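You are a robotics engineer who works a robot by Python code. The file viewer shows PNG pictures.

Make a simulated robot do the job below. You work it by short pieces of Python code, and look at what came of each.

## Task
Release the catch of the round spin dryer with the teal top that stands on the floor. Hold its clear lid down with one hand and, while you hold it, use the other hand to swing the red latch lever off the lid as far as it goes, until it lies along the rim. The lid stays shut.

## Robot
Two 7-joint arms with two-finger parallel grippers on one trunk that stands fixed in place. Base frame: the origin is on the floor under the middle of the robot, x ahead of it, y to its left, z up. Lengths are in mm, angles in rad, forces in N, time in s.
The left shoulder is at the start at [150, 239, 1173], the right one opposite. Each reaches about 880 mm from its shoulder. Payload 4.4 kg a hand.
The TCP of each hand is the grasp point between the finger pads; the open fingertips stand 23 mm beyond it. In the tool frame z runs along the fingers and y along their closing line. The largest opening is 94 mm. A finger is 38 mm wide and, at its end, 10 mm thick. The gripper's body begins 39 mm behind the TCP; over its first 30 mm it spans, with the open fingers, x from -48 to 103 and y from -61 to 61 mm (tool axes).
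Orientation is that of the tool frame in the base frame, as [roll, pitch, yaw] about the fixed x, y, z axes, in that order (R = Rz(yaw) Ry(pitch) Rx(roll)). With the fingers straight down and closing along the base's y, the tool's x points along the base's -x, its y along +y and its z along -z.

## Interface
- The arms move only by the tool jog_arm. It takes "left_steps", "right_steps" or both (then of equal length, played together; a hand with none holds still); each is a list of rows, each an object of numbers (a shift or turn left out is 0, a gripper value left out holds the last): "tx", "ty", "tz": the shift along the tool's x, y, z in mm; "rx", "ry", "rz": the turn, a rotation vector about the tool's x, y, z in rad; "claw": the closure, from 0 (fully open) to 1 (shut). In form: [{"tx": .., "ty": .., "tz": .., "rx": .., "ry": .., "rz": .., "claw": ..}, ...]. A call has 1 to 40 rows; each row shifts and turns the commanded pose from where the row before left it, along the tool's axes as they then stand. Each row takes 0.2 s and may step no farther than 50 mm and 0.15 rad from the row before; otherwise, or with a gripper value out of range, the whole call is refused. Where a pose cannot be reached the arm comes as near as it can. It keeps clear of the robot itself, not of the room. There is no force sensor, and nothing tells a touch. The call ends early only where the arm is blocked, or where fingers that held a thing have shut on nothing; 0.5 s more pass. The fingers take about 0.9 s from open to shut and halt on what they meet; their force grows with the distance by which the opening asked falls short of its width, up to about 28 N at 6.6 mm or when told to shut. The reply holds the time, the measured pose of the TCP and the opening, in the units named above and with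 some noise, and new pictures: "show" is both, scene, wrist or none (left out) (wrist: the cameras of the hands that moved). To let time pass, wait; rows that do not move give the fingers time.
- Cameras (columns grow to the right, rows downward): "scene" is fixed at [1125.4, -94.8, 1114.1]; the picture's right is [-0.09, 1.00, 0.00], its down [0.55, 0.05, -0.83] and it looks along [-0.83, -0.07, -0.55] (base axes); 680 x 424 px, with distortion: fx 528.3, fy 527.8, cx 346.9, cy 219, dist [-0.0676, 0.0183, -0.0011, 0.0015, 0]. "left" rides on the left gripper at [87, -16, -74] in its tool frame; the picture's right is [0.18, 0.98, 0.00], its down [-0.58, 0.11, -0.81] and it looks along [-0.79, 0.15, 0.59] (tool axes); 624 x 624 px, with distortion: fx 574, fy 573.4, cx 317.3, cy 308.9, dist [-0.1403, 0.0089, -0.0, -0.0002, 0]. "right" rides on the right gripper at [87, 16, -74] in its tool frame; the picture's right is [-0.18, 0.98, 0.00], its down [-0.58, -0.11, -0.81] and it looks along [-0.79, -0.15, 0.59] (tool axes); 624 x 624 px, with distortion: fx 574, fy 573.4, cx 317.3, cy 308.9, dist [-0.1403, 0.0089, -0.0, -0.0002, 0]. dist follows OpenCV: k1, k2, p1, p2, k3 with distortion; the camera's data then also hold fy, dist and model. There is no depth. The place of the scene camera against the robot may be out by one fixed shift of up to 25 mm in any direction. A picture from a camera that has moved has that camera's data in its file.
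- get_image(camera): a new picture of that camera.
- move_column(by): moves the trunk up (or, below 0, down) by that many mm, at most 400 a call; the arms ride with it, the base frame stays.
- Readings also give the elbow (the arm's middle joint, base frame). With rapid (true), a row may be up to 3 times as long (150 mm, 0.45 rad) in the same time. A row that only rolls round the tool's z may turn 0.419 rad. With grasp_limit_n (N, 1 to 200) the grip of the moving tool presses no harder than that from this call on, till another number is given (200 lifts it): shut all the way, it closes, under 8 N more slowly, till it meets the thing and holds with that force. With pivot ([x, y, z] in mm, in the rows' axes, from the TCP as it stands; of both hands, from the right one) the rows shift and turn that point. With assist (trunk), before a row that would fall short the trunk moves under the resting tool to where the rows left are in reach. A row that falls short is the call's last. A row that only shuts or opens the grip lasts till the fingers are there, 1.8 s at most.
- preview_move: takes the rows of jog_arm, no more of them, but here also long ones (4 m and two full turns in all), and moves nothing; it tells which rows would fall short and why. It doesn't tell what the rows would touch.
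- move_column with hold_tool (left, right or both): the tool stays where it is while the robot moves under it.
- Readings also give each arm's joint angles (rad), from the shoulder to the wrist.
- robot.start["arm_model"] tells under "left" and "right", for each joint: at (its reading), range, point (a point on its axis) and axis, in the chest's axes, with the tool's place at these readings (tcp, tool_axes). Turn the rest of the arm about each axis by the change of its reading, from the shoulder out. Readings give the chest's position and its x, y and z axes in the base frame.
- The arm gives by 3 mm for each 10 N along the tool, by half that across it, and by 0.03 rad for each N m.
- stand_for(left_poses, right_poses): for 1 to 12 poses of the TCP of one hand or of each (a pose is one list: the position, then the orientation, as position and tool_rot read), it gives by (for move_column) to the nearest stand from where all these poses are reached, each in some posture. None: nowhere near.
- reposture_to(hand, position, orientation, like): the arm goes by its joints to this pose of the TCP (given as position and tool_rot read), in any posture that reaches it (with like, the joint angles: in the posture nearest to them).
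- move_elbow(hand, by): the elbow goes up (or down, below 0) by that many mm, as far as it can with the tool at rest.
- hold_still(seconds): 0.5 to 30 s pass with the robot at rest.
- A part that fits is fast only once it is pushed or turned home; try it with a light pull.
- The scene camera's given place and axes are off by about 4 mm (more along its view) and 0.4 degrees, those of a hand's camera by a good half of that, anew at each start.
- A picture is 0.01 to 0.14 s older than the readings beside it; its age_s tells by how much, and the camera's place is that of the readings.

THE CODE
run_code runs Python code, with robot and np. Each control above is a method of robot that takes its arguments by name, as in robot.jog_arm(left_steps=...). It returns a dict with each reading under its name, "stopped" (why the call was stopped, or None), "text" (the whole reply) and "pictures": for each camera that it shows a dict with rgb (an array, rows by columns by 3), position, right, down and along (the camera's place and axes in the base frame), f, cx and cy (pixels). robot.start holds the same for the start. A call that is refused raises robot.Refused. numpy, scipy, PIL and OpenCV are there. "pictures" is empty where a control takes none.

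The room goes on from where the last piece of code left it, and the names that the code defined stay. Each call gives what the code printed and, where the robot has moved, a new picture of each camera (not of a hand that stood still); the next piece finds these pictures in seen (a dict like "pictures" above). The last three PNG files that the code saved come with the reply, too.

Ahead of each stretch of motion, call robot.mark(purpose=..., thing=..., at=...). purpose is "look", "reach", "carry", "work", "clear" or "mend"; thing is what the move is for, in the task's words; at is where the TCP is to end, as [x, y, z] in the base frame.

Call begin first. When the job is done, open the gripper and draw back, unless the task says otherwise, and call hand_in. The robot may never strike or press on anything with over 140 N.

Request:
begin()

```text
The code runs in /workdir/runs/start0.
clock: 0.0
left_position: [529.0, 5.4, 929.0]
left_tool_rot: [-3.141, -0.001, -3.14]
left_finger_gap: 94.0
left_joint angles: [1.457, 0.668, -1.169, 1.963, -1.827, 1.644, -1.581]
left_elbow: [495.3, 351.3, 1074.6]
right_position: [373.3, -352.6, 884.5]
right_tool_rot: [-3.141, 0.001, -3.14]
right_finger_gap: 93.9
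right_joint angles: [0.066, 1.442, -0.152, 2.484, -1.957, 1.447, -2.19]
right_elbow: [148.4, -613.9, 1101.0]
trunk travel left (down, up): [-175.0, 213.0]
chest position: [105.0, 0.7, 1168.2]
chest axes: [[0.9576, 0.0004, -0.2882], [-0.0004, 1.0, 0.0], [0.2882, 0.0001, 0.9576]]
at 0 s; pictures: scene, right, left
```

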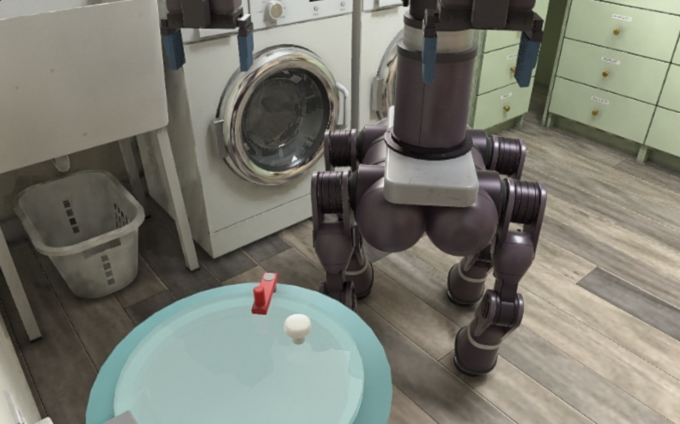

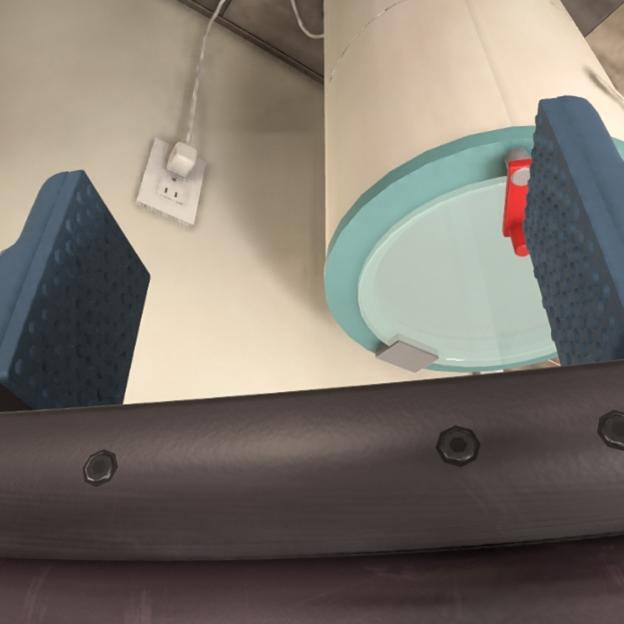

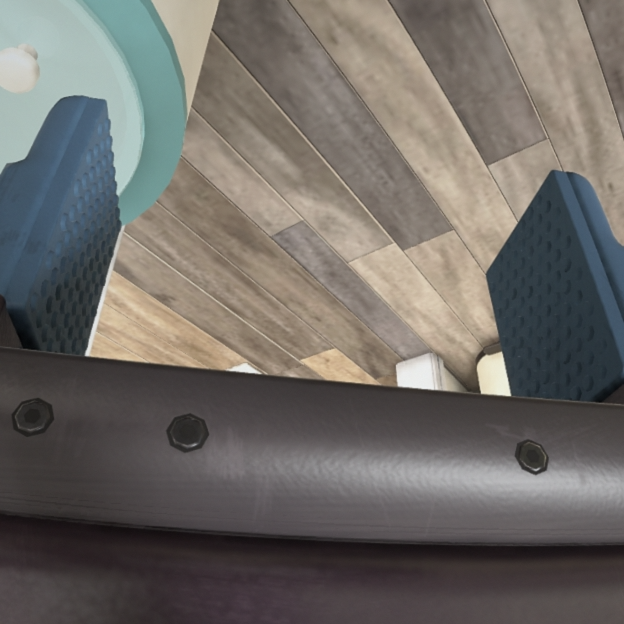

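```python
import cv2, json
from PIL import Image
S=robot.start
print({k:(v if k not in('pictures','text') else None) for k,v in S.items()})
P=S['pictures']
for k,p in P.items():
    print(k,{a:b for a,b in p.items() if a!='rgb'})
def crop(p,x0,y0,x1,y1,s,name):
    im=Image.fromarray(np.asarray(p['rgb']).astype(np.uint8)).crop((x0,y0,x1,y1)).resize(((x1-x0)*s,(y1-y0)*s),Image.BICUBIC)
    im.save(name)
crop(P['scene'],70,250,410,424,4,'a.png')
crop(P['scene'],230,260,330,360,10,'b.png')
crop(P['right'],440,110,600,290,6,'c.png')
```

```text
{'stopped': None, 'text': None, 'clock': 0.0, 'left_position': [529.0, 5.4, 929.0], 'left_tool_rot': [-3.141, -0.001, -3.14], 'left_finger_gap': 94.0, 'left_joint angles': [1.457, 0.668, -1.169, 1.963, -1.827, 1.644, -1.581], 'left_elbow': [495.3, 351.3, 1074.6], 'right_position': [373.3, -352.6, 884.5], 'right_tool_rot': [-3.141, 0.001, -3.14], 'right_finger_gap': 93.9, 'right_joint angles': [0.066, 1.442, -0.152, 2.484, -1.957, 1.447, -2.19], 'right_elbow': [148.4, -613.9, 1101.0], 'trunk travel left (down, up)': [-175.0, 213.0], 'chest position': [105.0, 0.7, 1168.2], 'chest axes': [[0.9576, 0.0004, -0.2882], [-0.0004, 1.0, 0.0], [0.2882, 0.0001, 0.9576]], 'pictures': None, 'arm_model': {'left': {'at': [1.45683, 0.66776, -1.16902, 1.9635, -1.82806, 1.6441, -1.58162], 'range': [[-1.15192, 2.96706], [-0.40143, 2.56563], [-2.56563, 2.56563], [0.03491, 2.51327], [-2.86234, 2.86234], [-2.00713, 2.00713], [-3.00197, 3.00197]], 'point': [[20.0, 170.8, 0.0], [41.7, 239.1, 18.5], [145.8, 281.2, 19.1], [400.6, 350.1, 22.9], [431.2, 239.6, 32.2], [428.9, 5.2, 49.4], [444.7, 5.2, -3.3]], 'axis': [[0.0, -0.9553, -0.2955], [0.1136, -0.2936, 0.9492], [-0.9271, -0.3748, -0.0049], [0.0351, -0.0736, -0.9967], [0.0099, 0.9973, -0.0733], [0.9575, 0.0117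, 0.2881], [-0.2881, -0.0001, 0.9576]], 'slides': [False, False, False, False, False, False, False], 'tcp': [475.5, 5.2, -105.7], 'tool_axes': [[-0.9576, -0.0009, -0.2881], [-0.0009, 1.0, -0.0001], [0.2881, 0.0001, -0.9576]]}, 'right': {'at': [0.0672, 1.44199, -0.15272, 2.48291, -1.95564, 1.44705, -2.19021], 'range': [[-1.15192, 2.96706], [-0.40143, 2.56563], [-2.56563, 2.56563], [0.03491, 2.51327], [-2.86234, 2.86234], [-2.00713, 2.00713], [-3.00197, 3.00197]], 'point': [[20.0, -170.8, 0.0], [21.5, -244.8, 0.0], [24.6, -356.1, -14.3], [63.5, -614.7, -50.5], [153.9, -543.6, -49.9], [291.9, -353.7, -38.7], [307.8, -353.7, -91.4]], 'axis': [[0.0, -0.9553, 0.2955], [-0.9977, -0.0198, -0.0641], [0.0279, -0.9914, -0.1275], [0.0914, -0.1245, 0.988], [0.5873, 0.808, 0.0475], [-0.7797, 0.5805, -0.2347], [0.2881, -0.0003, -0.9576]], 'slides': [False, False, False, False, False, False, False], 'tcp': [338.6, -353.8, -193.8], 'tool_axes': [[-0.9576, -0.0001, -0.2881], [-0.0001, 1.0, -0.0003], [0.2881, -0.0003, -0.9576]]}}}
scene {'position': array([1125.4,  -94.8, 1114.1]), 'right': array([-0.0875,  0.9962,  0.    ]), 'down': array([ 0.5524,  0.0485, -0.8322]), 'along': array([-0.829 , -0.0728, -0.5545]), 'f': 528.3, 'cx': 346.9, 'cy': 219.0, 'fy': 527.8, 'dist': array([-0.0676,  0.0183, -0.0011,  0.0015,  0.    ]), 'model': 'radial', 'age_s': 0.114}
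right {'position': array([ 286. , -338.3,  957.2]), 'right': array([ 1.833e-01,  9.831e-01, -9.000e-04]), 'down': array([ 0.5804, -0.1075,  0.8072]), 'along': array([ 0.7935, -0.1485, -0.5902]), 'f': 574.0, 'cx': 317.3, 'cy': 308.9, 'fy': 573.4, 'dist': array([-0.1403,  0.0089, -0.    , -0.0002,  0.    ]), 'model': 'radial', 'age_s': 0.139}
left {'position': array([ 441.7,  -10.9, 1004.1]), 'right': array([-0.1859,  0.9826, -0.0012]), 'down': array([0.5794, 0.1106, 0.8075]), 'along': array([ 0.7935,  0.1494, -0.5899]), 'f': 574.0, 'cx': 317.3, 'cy': 308.9, 'fy': 573.4, 'dist': array([-0.1403,  0.0089, -0.    , -0.0002,  0.    ]), 'model': 'radial', 'age_s': 0.113}
at 0 s; pictures: a.png, b.png, c.png
```

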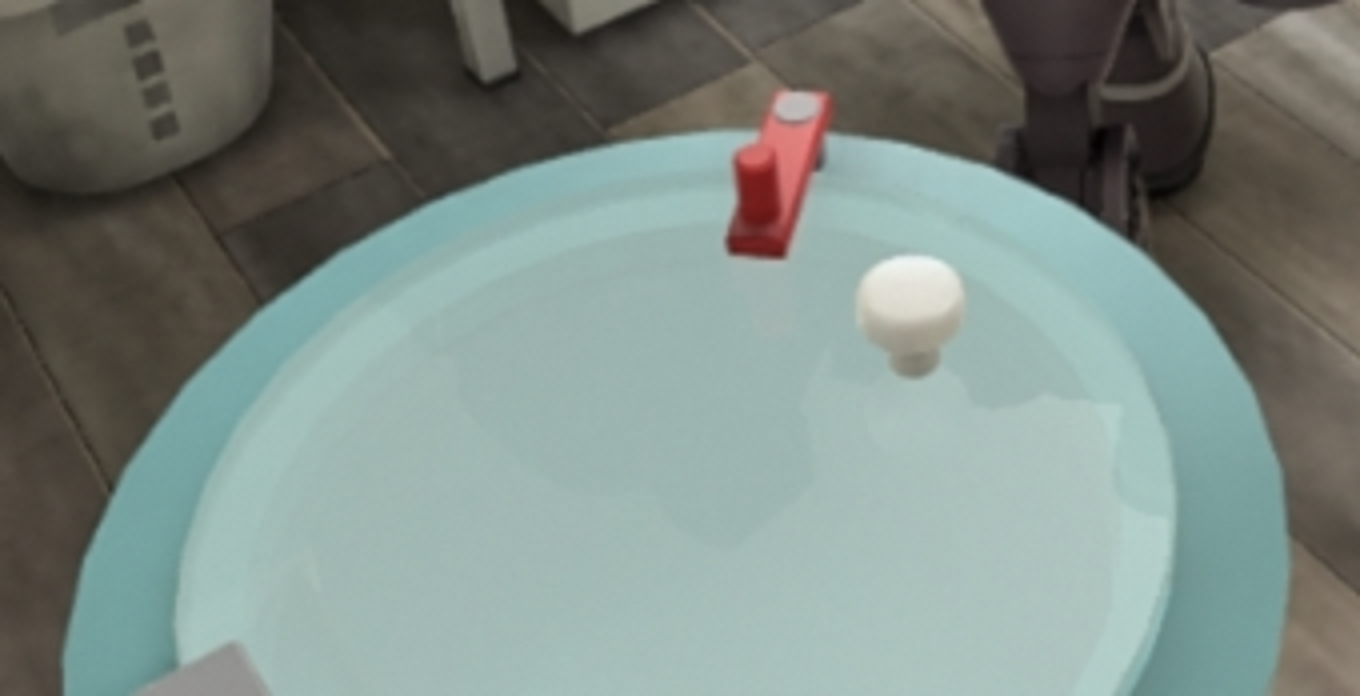

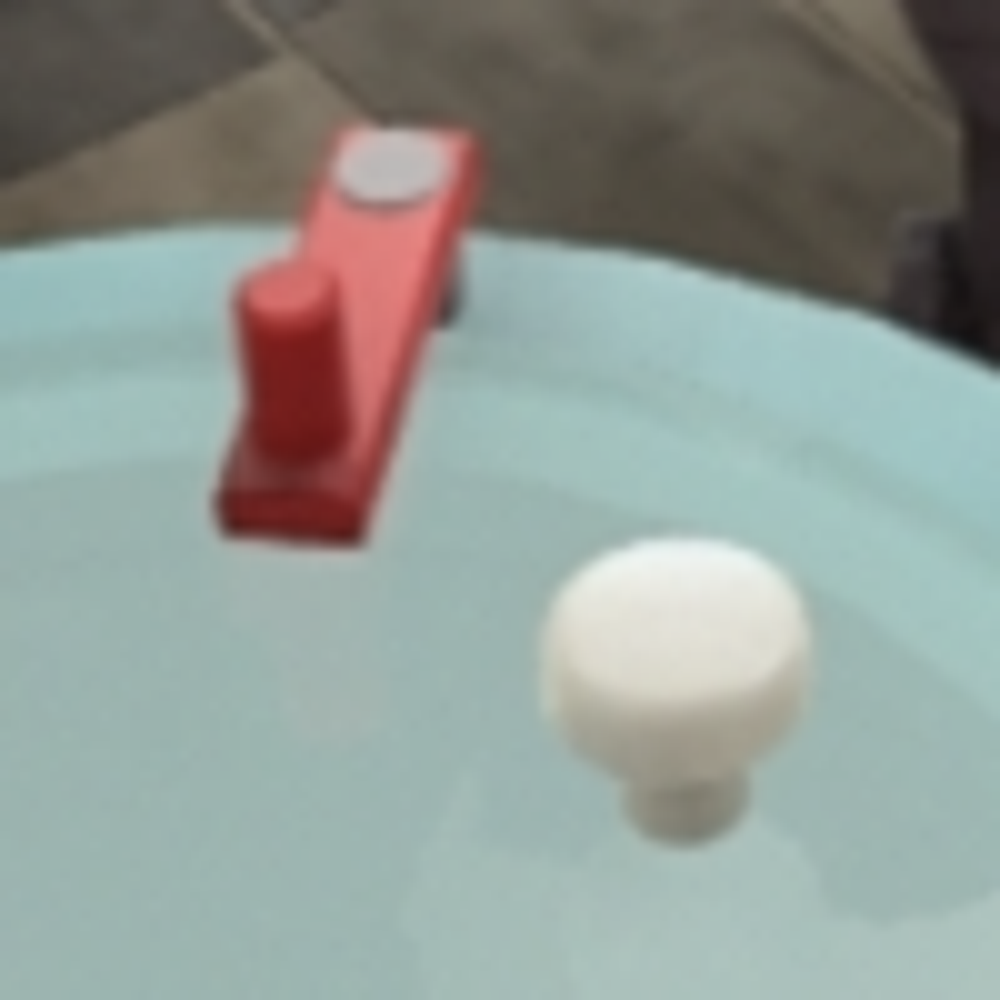

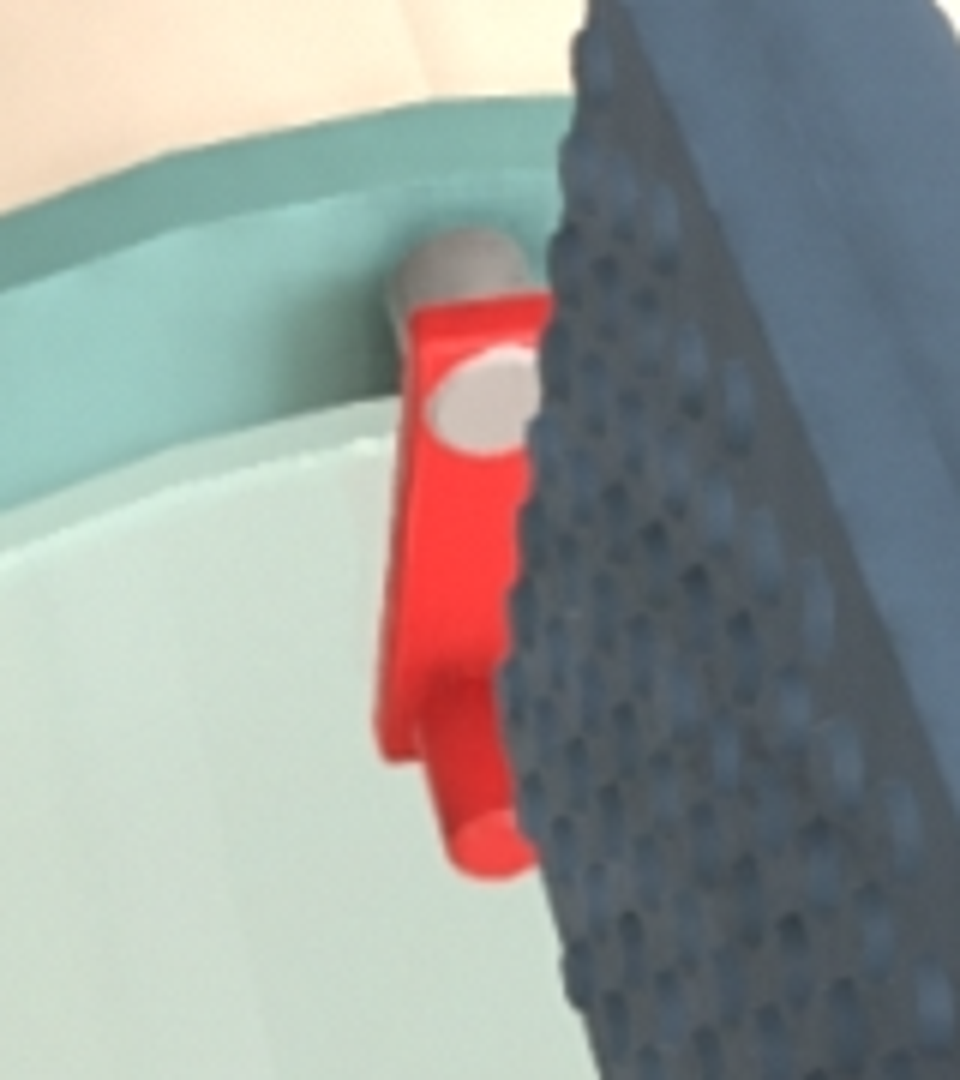

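```python
def ray(p,u,v):
    K=np.array([[p['f'],0,p['cx']],[0,p['fy'],p['cy']],[0,0,1]])
    n=cv2.undistortPointsIter(np.array([[[u,v]]],float),K,np.array(p['dist'],float),None,None,(3,100,1e-9))[0,0]
    d=np.array(p['right'])*n[0]+np.array(p['down'])*n[1]+np.array(p['along'])
    return np.array(p['position'],float),d/np.linalg.norm(d)
def tri(*rs):
    A=np.zeros((3,3));b=np.zeros(3)
    for o,d in rs:
        M=np.eye(3)-np.outer(d,d);A+=M;b+=M@o
    X=np.linalg.solve(A,b)
    return X.round(1),[round(float(np.linalg.norm(np.cross(X-o,d))),1) for o,d in rs]
def onz(p,u,v,z):
    o,d=ray(p,u,v);return o+d*(z-o[2])/d[2]
def proj(p,X):
    X=np.atleast_2d(X).astype(float)-p['position']
    c=np.stack([X@p['right'],X@p['down'],X@p['along']],1)
    K=np.array([[p['f'],0,p['cx']],[0,p['fy'],p['cy']],[0,0,1]])
    return cv2.projectPoints(c,np.zeros(3),np.zeros(3),K,np.array(p['dist'],float))[0][:,0]
print('pivot',tri(ray(P['scene'],268.7,276.2),ray(P['right'],522.3,176.2)))
print('peg',tri(ray(P['scene'],258.3,288.3),ray(P['right'],522.3,250.3)))
print('knob',tri(ray(P['scene'],297.3,321.5),ray(P['left'],12,72)))
crop(P['left'],0,0,220,260,4,'a.png')
crop(P['right'],310,110,624,390,4,'b.png')
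crop(P['scene'],70,360,200,424,8,'c.png')
```

```text
pivot (array([ 575. , -247.5,  645.6]), [4.1, 4.1])
peg (array([ 628.2, -247.8,  669.5]), [3.9, 3.9])
knob (array([ 676.2, -187.3,  658.8]), [7.4, 7.4])
at 0 s; pictures: a.png, b.png, c.png
```

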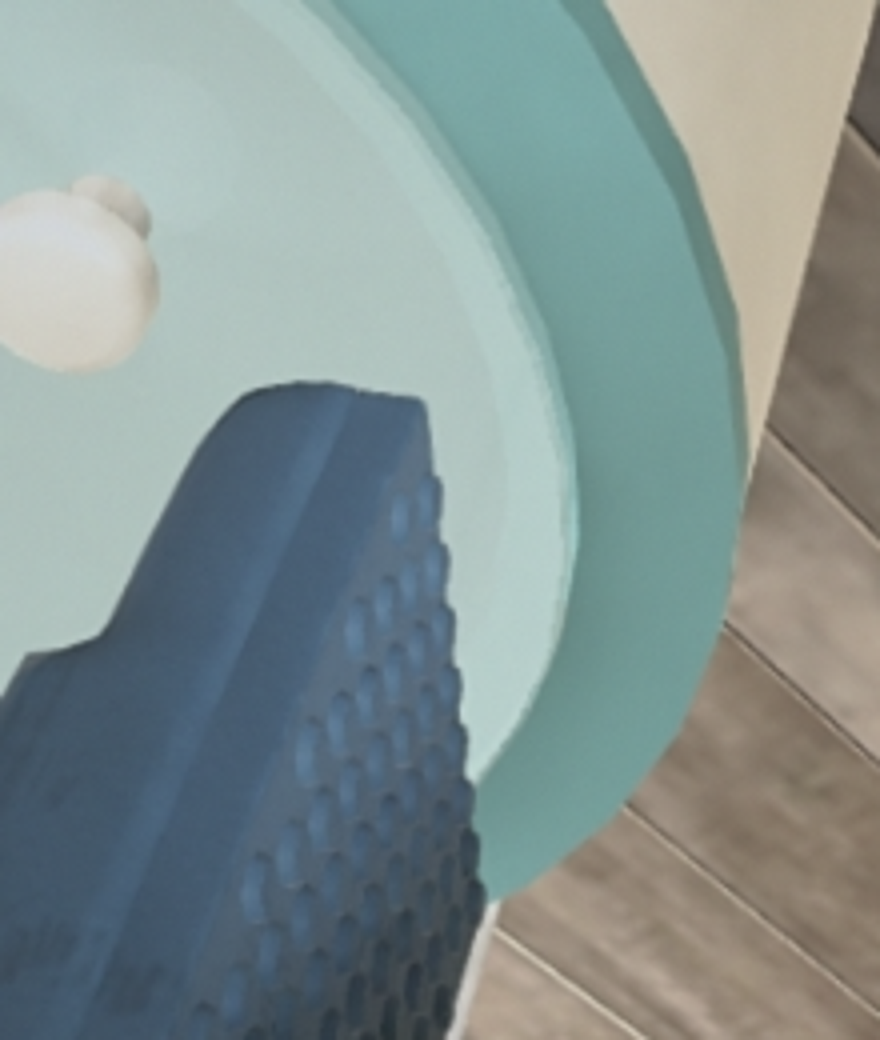

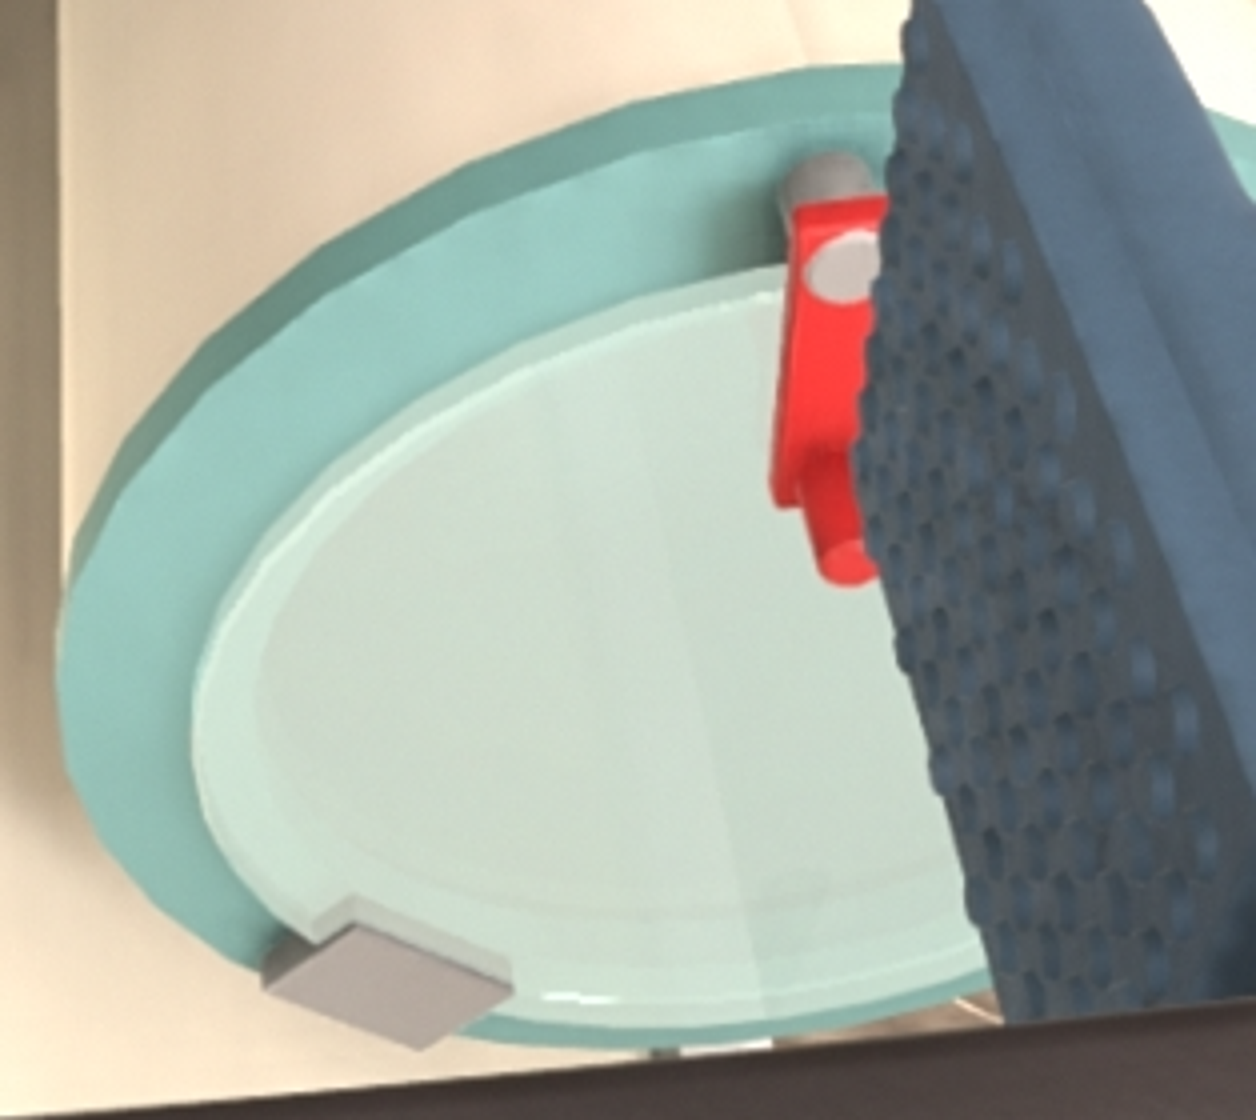

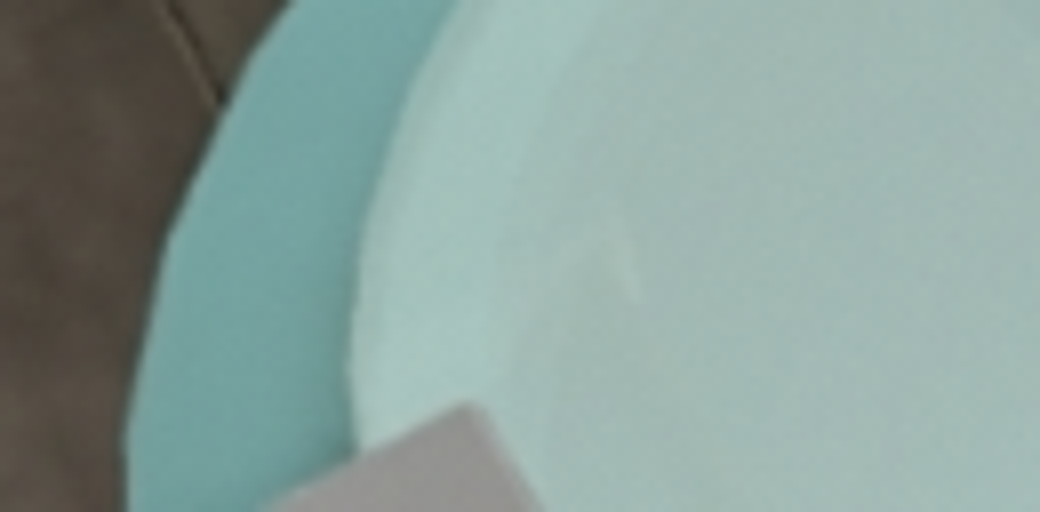

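```python
from scipy.spatial.transform import Rotation as Rot
from PIL import ImageDraw
def Rm(rpy): return Rot.from_euler('xyz',rpy).as_matrix()
def cropm(p,x0,y0,x1,y1,s,name,pts=[],lines=[]):
    im=Image.fromarray(np.asarray(p['rgb']).astype(np.uint8)).crop((x0,y0,x1,y1)).resize(((x1-x0)*s,(y1-y0)*s),Image.BICUBIC)
    d=ImageDraw.Draw(im)
    for u,v in pts:
        a,b=(u+.5-x0)*s,(v+.5-y0)*s
        d.ellipse((a-3,b-3,a+3,b+3),fill=(255,255,0))
    for L in lines:
        d.line([((u+.5-x0)*s,(v+.5-y0)*s) for u,v in L],fill=(255,0,255),width=1)
    im.save(name)
for h,box,n in(('left',(400,10,560,110),'a.png'),('right',(140,0,280,90),'b.png')):
    R=Rm(S[h+'_tool_rot']);t=np.array(S[h+'_position'])
    pts=[t+R@np.array([x,y,23]) for x in(-19,0,19) for y in(-47,47)]
    uv=proj(P['scene'],pts);print(uv)
    cropm(P['scene'],*box,8,n,uv)
```

```text
[[439.20560914  91.5195238 ]
 [523.89498051  94.66221848]
 [438.20257891  85.75309251]
 [520.66131705  88.76317517]
 [437.24979123  80.28370724]
 [517.59071417  83.16941496]]
[[184.56310058  76.89503981]
 [246.75678671  78.17827882]
 [188.89344766  72.7702745 ]
 [249.89576353  73.98888629]
 [193.05673151  68.8092402 ]
 [252.91088753  69.96814399]]
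at 0 s; pictures: a.png, b.png
```

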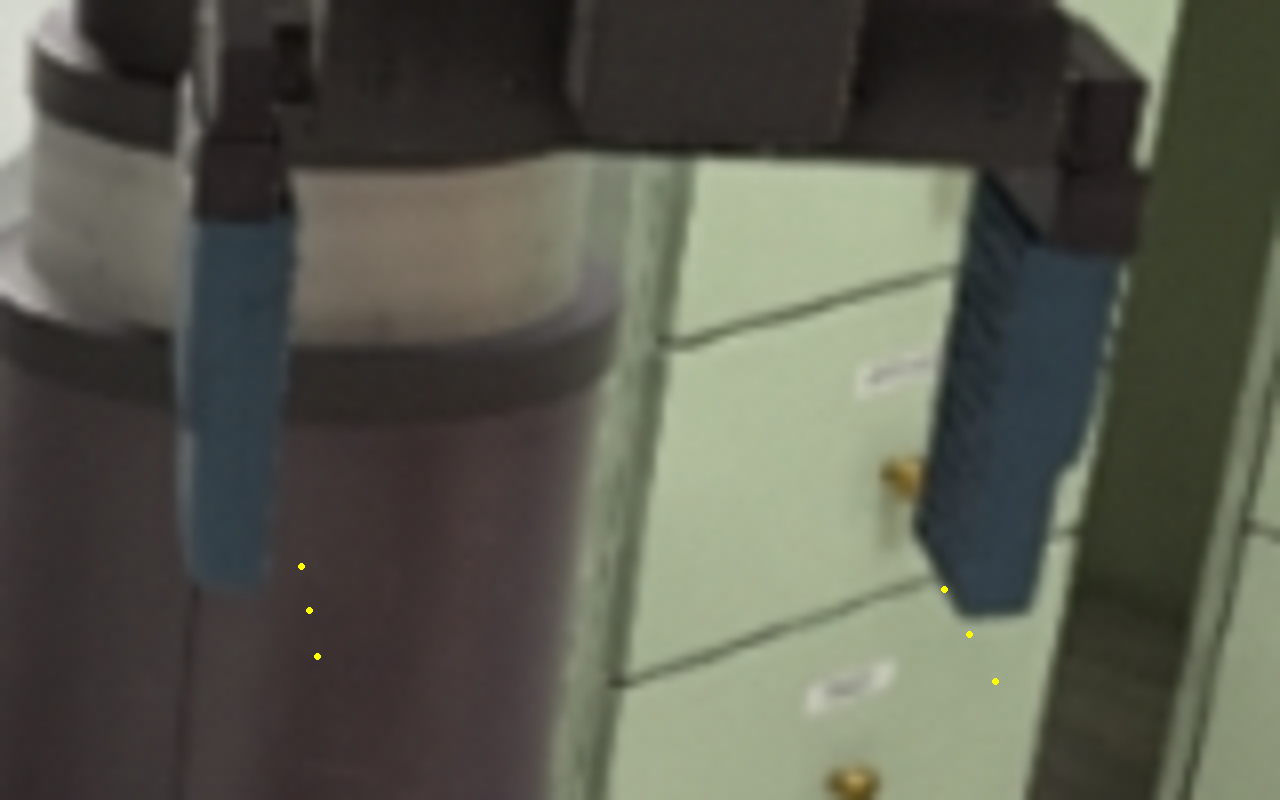

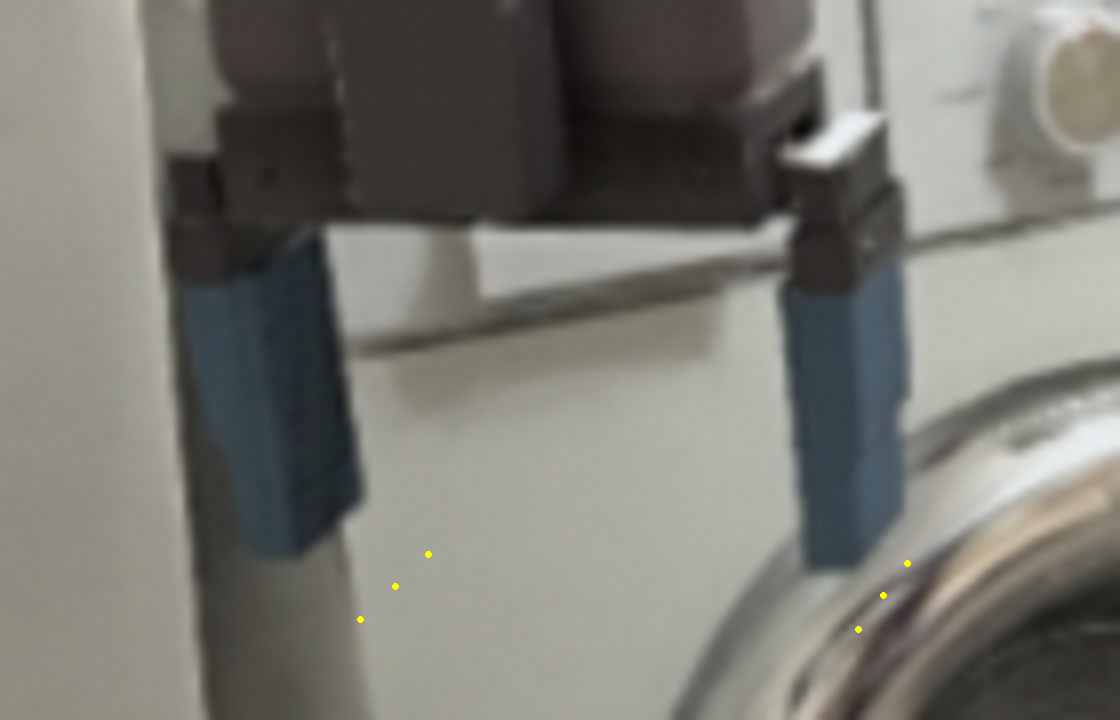

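```python
from scipy.optimize import least_squares
def tip(h,x,y):
    return np.array(S[h+'_position'])+Rm(S[h+'_tool_rot'])@np.array([x,y,23])
known=[(tip('left',-19,-47),(432.6,83.5)),(tip('left',-19,47),(519.75,86.4)),(tip('left',19,47),(513.9,75.4)),
(tip('right',-19,-47),(176.75,69.4)),(tip('right',19,-47),(185.1,61.75)),(tip('right',-19,47),(240.1,70.75))]
def adj(p,x):
    q=dict(p);R=Rot.from_rotvec(x[3:6]).as_matrix()
    q['position']=np.array(p['position'])+x[:3]
    for k in('right','down','along'): q[k]=R@np.array(p[k])
    return q
obs={'pivot':[('scene',268.7,276.2),('right',522.3,176.2)],'peg':[('scene',258.3,288.3),('right',522.3,250.3)],
'knob':[('scene',297.3,321.5),('left',14,72)],'hinge':[('scene',70+470/8-.5,360+400/8-.5),('right',310+356/4-.5,110+926/4-.5)]}
names=list(obs)
def res(x):
    C={'scene':adj(P['scene'],x[:6]),'left':adj(P['left'],x[6:12]),'right':adj(P['right'],x[12:18])}
    r=[x[:3]/15,x[3:6]/.005,x[6:9]/1.5,x[9:12]/.003,x[12:15]/1.5,x[15:18]/.003]
    for X,uv in known: r.append((proj(C['scene'],X)[0]-uv)/.8)
    for i,n in enumerate(names):
        for c,u,v in obs[n]: r.append((proj(C[c],x[18+3*i:21+3*i])[0]-(u,v))/1.)
    return np.concatenate(r)
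x0=np.concatenate([np.zeros(18)]+[tri(*[ray(P[c],u,v) for c,u,v in obs[n]])[0] for n in names])
f=least_squares(res,x0)
np.set_printoptions(suppress=True,precision=3,linewidth=150)
print(f.x[:18].reshape(3,6),f.x[18:].reshape(-1,3),f.fun[18:])
sx=f.x[:6];SC=adj(P['scene'],sx)
# top-down rectified views
def ortho(p,z,x0=500,x1=950,y0=-480,y1=-30,s=2):
    xs=np.arange(x1,x0,-1/s);ys=np.arange(y1,y0,-1/s)
    X,Y=np.meshgrid(xs,ys,indexing='ij')
    uv=proj(p,np.stack([X.ravel(),Y.ravel(),np.full(X.size,z)],1)).reshape(X.shape+(2,)).astype(np.float32)
    return cv2.remap(np.asarray(p['rgb']).astype(np.uint8),uv[...,0],uv[...,1],cv2.INTER_CUBIC)
print('knob base',tri(ray(SC,298,339.5),ray(P['left'],26.5,53.5)))
for z in(615,):
    Image.fromarray(np.hstack([ortho(SC,z),ortho(P['right'],z)])).save('a.png')
    Image.fromarray(np.hstack([ortho(P['left'],z),((ortho(SC,z)*1.+ortho(P['right'],z)+ortho(P['left'],z))/3).astype(np.uint8)])).save('b.png')
```

```text
[[ -6.774   9.208 -11.608   0.003  -0.001   0.003]
 [ -0.247  -1.517   0.574  -0.002  -0.     -0.002]
 [ -0.32    0.94    0.205   0.001  -0.      0.001]] [[ 578.569 -240.259  640.288]
 [ 632.086 -240.591  665.083]
 [ 676.975 -182.273  656.945]
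 [ 797.906 -345.776  629.934]] [ 0.709 -0.45  -0.262  0.227 -0.581 -0.145 -0.093  0.075  0.703 -0.251 -0.652  0.161 -0.179  0.024  0.09  -0.028 -0.701  0.067  0.408 -0.131  0.779
  0.363 -0.486  0.012  0.281  0.063 -0.255  0.151]
knob base (array([ 679.1, -181.9,  628.5]), [1.7, 1.7])
at 0 s; pictures: a.png, b.png
```

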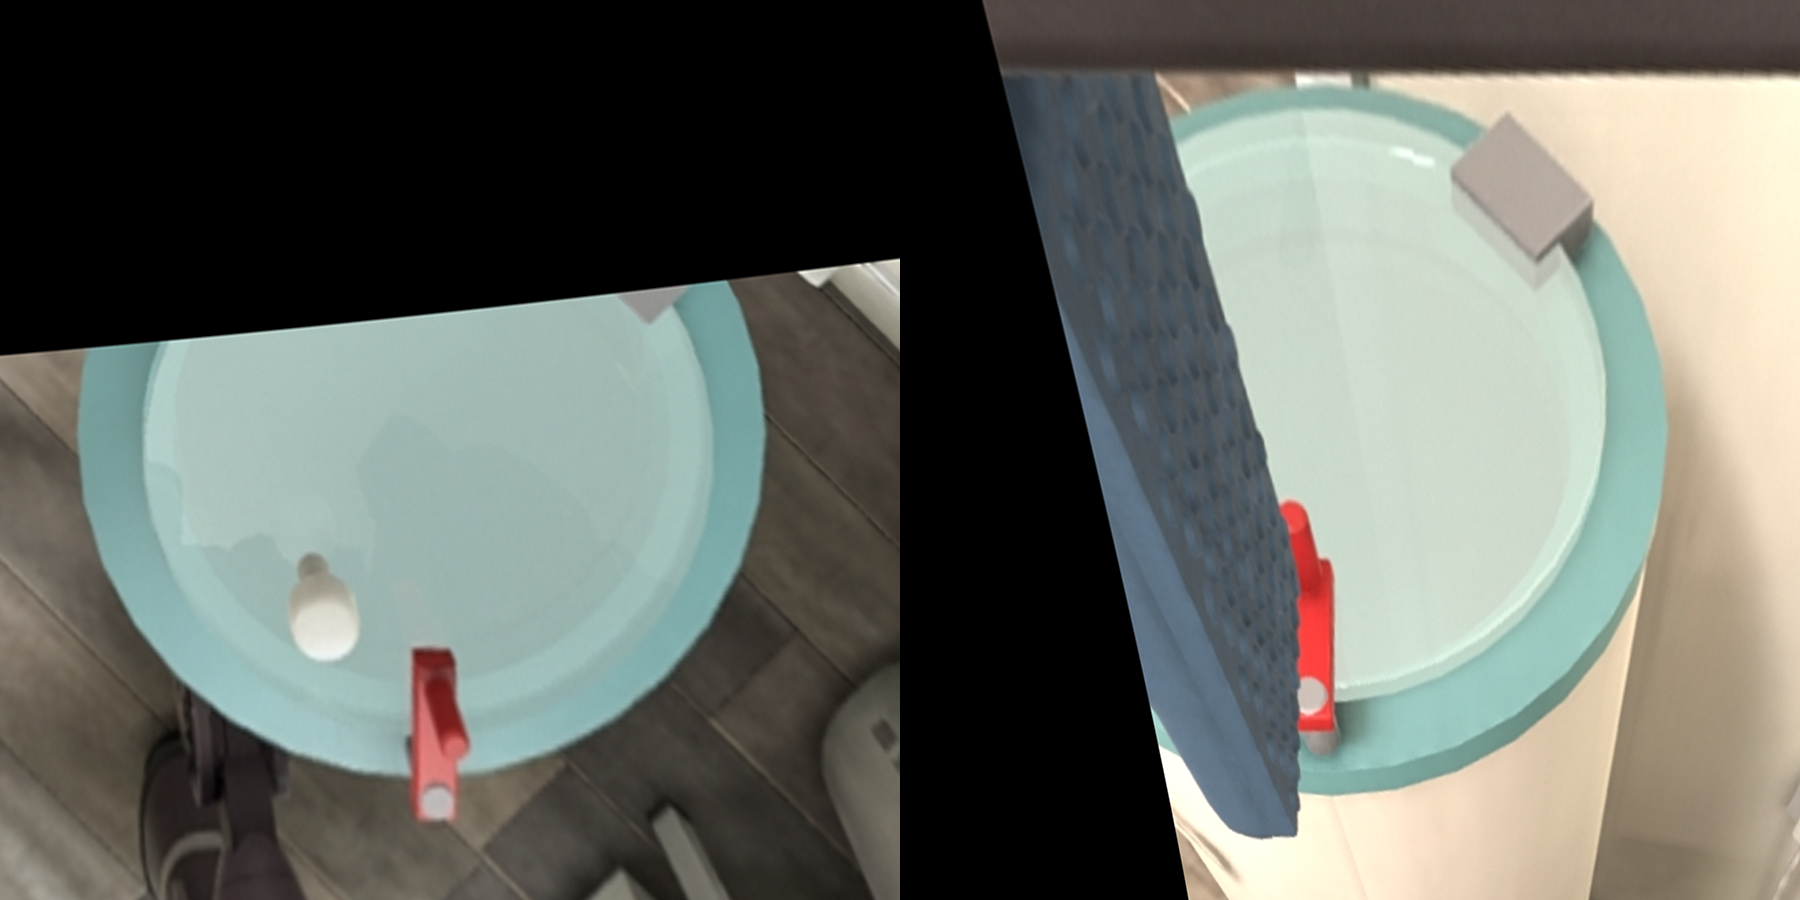

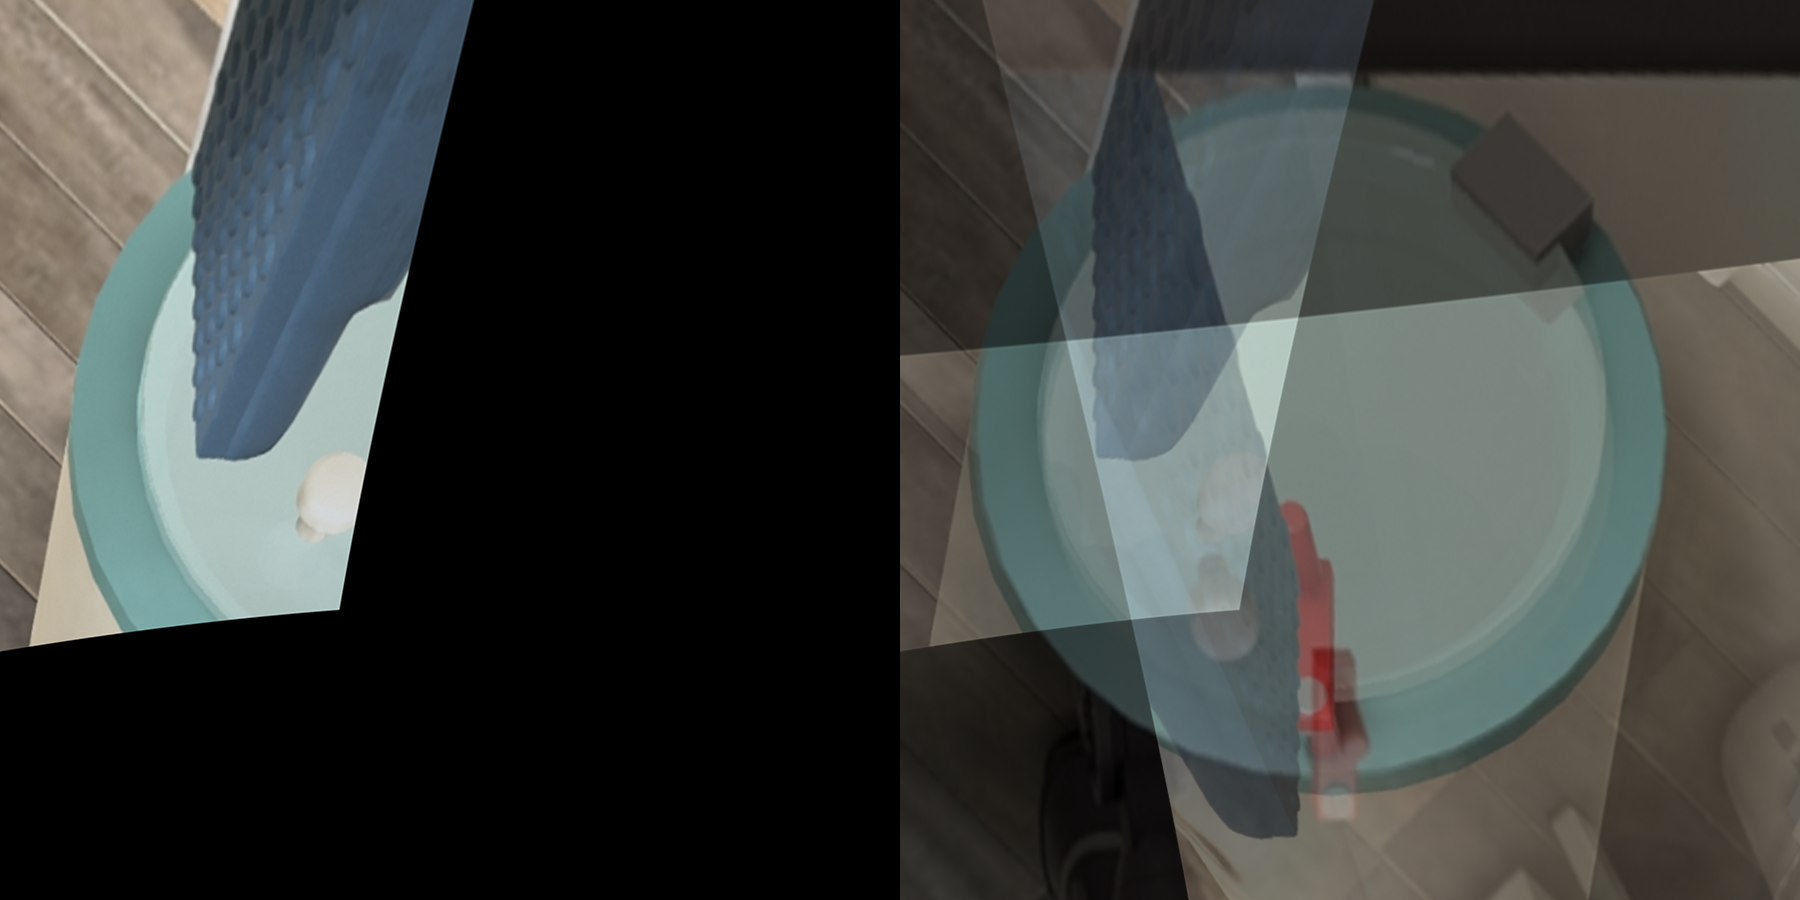

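```python
def Rdown(yaw,tilt=0):
    # yaw about base z from the standard fingers-down pose; tilt leans the wrist toward the tool's +x
    return Rot.from_euler('z',yaw).as_matrix()@np.diag([-1.,1,-1])@Rot.from_euler('y',-tilt).as_matrix()
def pose(p,R): return [float(a) for a in p]+[float(a) for a in Rot.from_matrix(R).as_euler('xyz')]
piv=np.array([578.5,-240.4])
def rp(a,z=667): return pose([piv[0]+53.5*np.cos(a),piv[1]+53.5*np.sin(a),z],Rdown(a))
for yaw,tilt in((-60,0),(-60,15),(-50,25),(-45,35)):
    RL=Rdown(np.radians(yaw),np.radians(tilt))
    r=robot.stand_for(left_poses=[pose([745,-130,640],RL),pose([745,-130,720],RL)],right_poses=[rp(0,730),rp(0),rp(-.8),rp(-1.65),rp(-1.6,760)])
    print(yaw,tilt,r['text'])
print(robot.stand_for(right_poses=[rp(0),rp(.8),rp(1.6)])['text'])
```

```text
-60 0 by: -100.0
-60 15 by: -100.0
-50 25 by: -100.0
-45 35 by: -100.0
by: -100.0
at 2 s; pictures: scene
```

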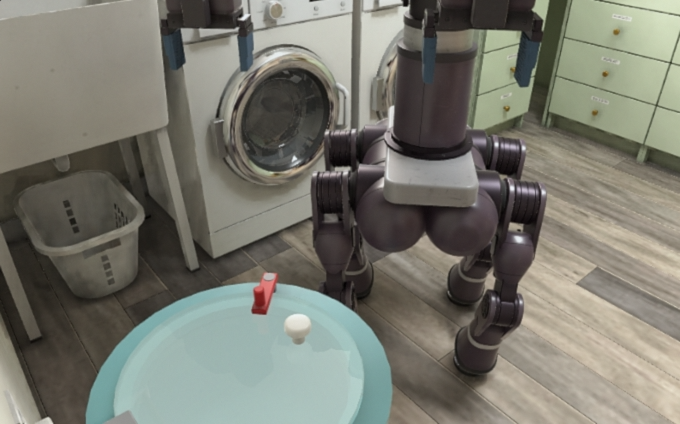

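```python
for n,(u,v) in {'sinkleg1':(194,269),'sinkleg2':(35,340),'washer':(213,258),'wallbase':(45,420),'wallbase2':(5,330)}.items(): print(n,onz(SC,u,v,0))
print(proj(SC,[[*onz(SC,194,269,0)[:2],z] for z in(500,600,700,800,900,1000)]))
def rows_for(p0,R0,poses,claws=None):
    out=[];p=np.array(p0,float);R=R0
    for i,(q,Q) in enumerate(poses):
        t=R.T@(np.array(q)-p);w=Rot.from_matrix(R.T@Q).as_rotvec()
        d=dict(tx=float(t[0]),ty=float(t[1]),tz=float(t[2]),rx=float(w[0]),ry=float(w[1]),rz=float(w[2]))
        if claws is not None and claws[i] is not None: d['claw']=float(claws[i])
        out.append(d);p=np.array(q,float);R=Q
    return out
for yaw,tilt in((-60,0),(-50,20)):
    RL=Rdown(np.radians(yaw),np.radians(tilt))
    print(robot.preview_move(left_steps=rows_for(S['left_position'],Rm(S['left_tool_rot']),[([745,-130,820],RL),([745,-130,740],RL),([745,-130,640],RL)]))['text'])
print(robot.preview_move(right_steps=rows_for(S['right_position'],Rm(S['right_tool_rot']),[(rp(0,767)[:3],Rdown(0)),(rp(0)[:3],Rdown(0)),(rp(-1.6)[:3],Rdown(-1.6))]))['text'])
AM=S['arm_model']
def fk(h,q,cp,ca):
    m=AM[h];T=np.eye(4);pts=[]
    for i in range(7):
        a=np.array(m['axis'][i]);p=np.array(m['point'][i]);R=Rot.from_rotvec(a/np.linalg.norm(a)*(q[i]-m['at'][i])).as_matrix()
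        pts.append(T[:3,:3]@p+T[:3,3]);J=np.eye(4);J[:3,:3]=R;J[:3,3]=p-R@p;T=T@J
    C=np.array(ca).T
    return np.array(cp)+C@(T[:3,:3]@m['tcp']+T[:3,3]),C@T[:3,:3]@np.array(m['tool_axes']).T,np.array(cp)+np.array(pts)@C.T
print(fk('left',AM['left']['at'],S['chest position'],S['chest axes']))
```

```text
sinkleg1 [-181.412 -708.7      0.   ]
sinkleg2 [  177.816 -1061.209     0.   ]
washer [-245.424 -663.3      0.   ]
wallbase [ 424.096 -885.469    0.   ]
wallbase2 [  151.226 -1173.683     0.   ]
[[165.965 129.267]
 [159.336  94.975]
 [152.312  58.107]
 [144.864  18.427]
 [136.955 -24.335]
 [128.533 -70.499]]
left hand would fall short: row 1, 2, 3 (row 1: joint 7 at its end (1 is at the shoulder); short by 43.0 mm and 0.175 rad; the last pose is in reach with the trunk moved by -150.0 mm; with assist the robot looks for a place from which the rows are in reach)
left hand would fall short: row 2, 3 (row 2: joint 7 at its end (1 is at the shoulder); short by 50.0 mm and 0.0 rad; the last pose is in reach with the trunk moved by -100.0 mm; with assist the robot looks for a place from which the rows are in reach)
every row is in reach
(array([529.874,   6.08 , 929.943]), array([[-1.   , -0.001, -0.   ],
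       [-0.001,  1.   ,  0.   ],
       [ 0.   ,  0.   , -1.   ]]), array([[ 124.084,  171.508, 1162.436],
       [ 150.168,  239.819, 1173.898],
       [ 250.01 ,  281.96 , 1144.471],
       [ 495.074,  350.963, 1074.676],
       [ 527.101,  240.476, 1074.763],
       [ 529.95 ,    6.077, 1091.896],
       [ 529.892,    6.078, 1036.877]]))
at 5 s; pictures: scene
```

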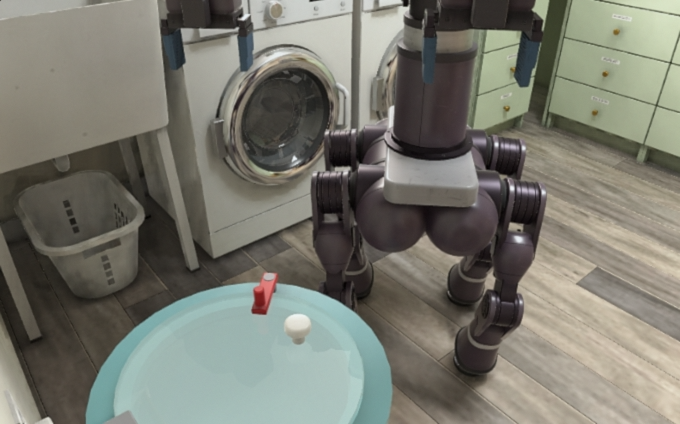

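```python
def RLf(yaw,lean):
    # lean: wrist toward the tool's +y
    return Rdown(np.radians(yaw))@Rot.from_euler('x',np.radians(lean)).as_matrix()
print(RLf(-25,12))
def ik(h,p,R,q0,cp,ca):
    rg=np.array(AM[h]['range'])
    def r(q):
        a,B,_=fk(h,q,cp,ca)
        return np.concatenate([(a-p),200*Rot.from_matrix(B.T@R).as_rotvec(),2*(q-np.array(q0))])
    f=least_squares(r,np.clip(q0,rg[:,0]+.01,rg[:,1]-.01),bounds=(rg[:,0],rg[:,1]))
    return f.x,np.linalg.norm(f.fun[:6]),fk(h,f.x,cp,ca)[2][3]
for p in([660,-100,880],[680,-110,880],[700,-115,880]):
  for yaw in(-20,-28):
    print(p,yaw,robot.preview_move(left_steps=rows_for(S['left_position'],Rm(S['left_tool_rot']),[(p,RLf(yaw,12))]))['text'],ik('left',p,RLf(yaw,12),AM['left']['at'],S['chest position'],S['chest axes']))
for yaw in(-20,-28):
    RL=RLf(yaw,12)
    print(robot.stand_for(left_poses=[pose([750,-128,640],RL),pose([750,-128,720],RL)],right_poses=[rp(0,730),rp(0),rp(-.8),rp(-1.65),rp(-1.6,760)])['text'])
for x in(700,750,780,810,840,870):
    print(x,robot.stand_for(left_poses=[pose([x,-128,640],RL)])['text'])
```

```text
[[-0.906  0.413 -0.088]
 [ 0.423  0.887 -0.188]
 [ 0.    -0.208 -0.978]]
[660, -100, 880] -20 every row is in reach (array([ 1.504,  0.358, -1.143,  1.255, -1.777,  1.407, -2.344]), np.float64(0.038259474340221686), array([ 506.154,  236.447, 1053.618]))
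[660, -100, 880] -28 every row is in reach (array([ 1.51 ,  0.349, -1.142,  1.23 , -1.755,  1.428, -2.497]), np.float64(0.04348004871571995), array([ 506.5  ,  232.303, 1054.799]))
[680, -110, 880] -20 every row is in reach (array([ 1.53 ,  0.307, -1.134,  1.132, -1.767,  1.404, -2.411]), np.float64(0.047530267358108856), array([ 506.901,  214.922, 1058.267]))
[680, -110, 880] -28 every row is in reach (array([ 1.537,  0.296, -1.133,  1.104, -1.747,  1.425, -2.565]), np.float64(0.05357136757579681), array([ 506.969,  210.225, 1059.539]))
[700, -115, 880] -20 every row is in reach (array([ 1.555,  0.261, -1.124,  1.009, -1.757,  1.4  , -2.484]), np.float64(0.05970044029815787), array([ 506.761,  195.842, 1063.403]))
[700, -115, 880] -28 every row is in reach (array([ 1.563,  0.248, -1.122,  0.977, -1.738,  1.423, -2.64 ]), np.float64(0.06719155684676716), array([ 506.527,  190.425, 1064.869]))
by: -100.0
by: -100.0
700 by: -100.0
750 by: -100.0
780 by: None
810 by: None
840 by: None
870 by: None
at 8 s; pictures: scene
```

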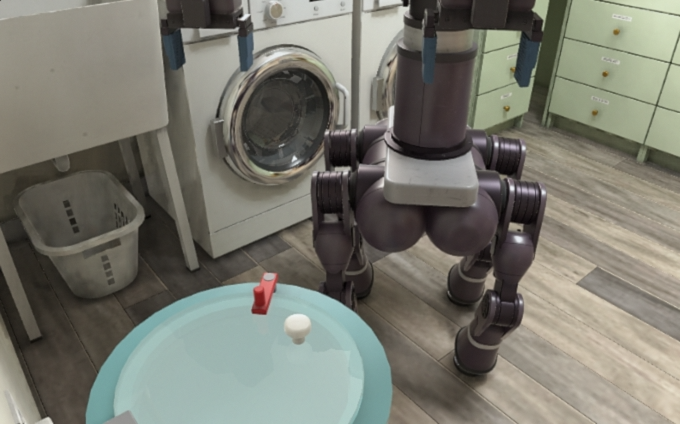

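```python
RL=RLf(-22,12)
for x in(560,600,630,660,690,720,740,750,760,770,780,790):
    print(x,robot.stand_for(left_poses=[pose([x,-128,640],RL)])['text'],robot.stand_for(left_poses=[pose([x,-128,740],RL)])['text'],robot.stand_for(left_poses=[pose([x,-128,540],RL)])['text'])
print(robot.stand_for(right_poses=[rp(0)])['text'])
```

```text
560 by: -100.0 by: -100.0 by: -100.0
600 by: -100.0 by: -100.0 by: -100.0
630 by: -100.0 by: -100.0 by: -100.0
660 by: -100.0 by: -100.0 by: -100.0
690 by: -100.0 by: -100.0 by: -100.0
720 by: -100.0 by: -100.0 by: None
740 by: -100.0 by: -100.0 by: None
750 by: -100.0 by: -100.0 by: None
760 by: None by: -100.0 by: None
770 by: None by: -100.0 by: None
780 by: None by: -100.0 by: None
790 by: None by: -100.0 by: None
by: -100.0
at 12 s; pictures: scene
```

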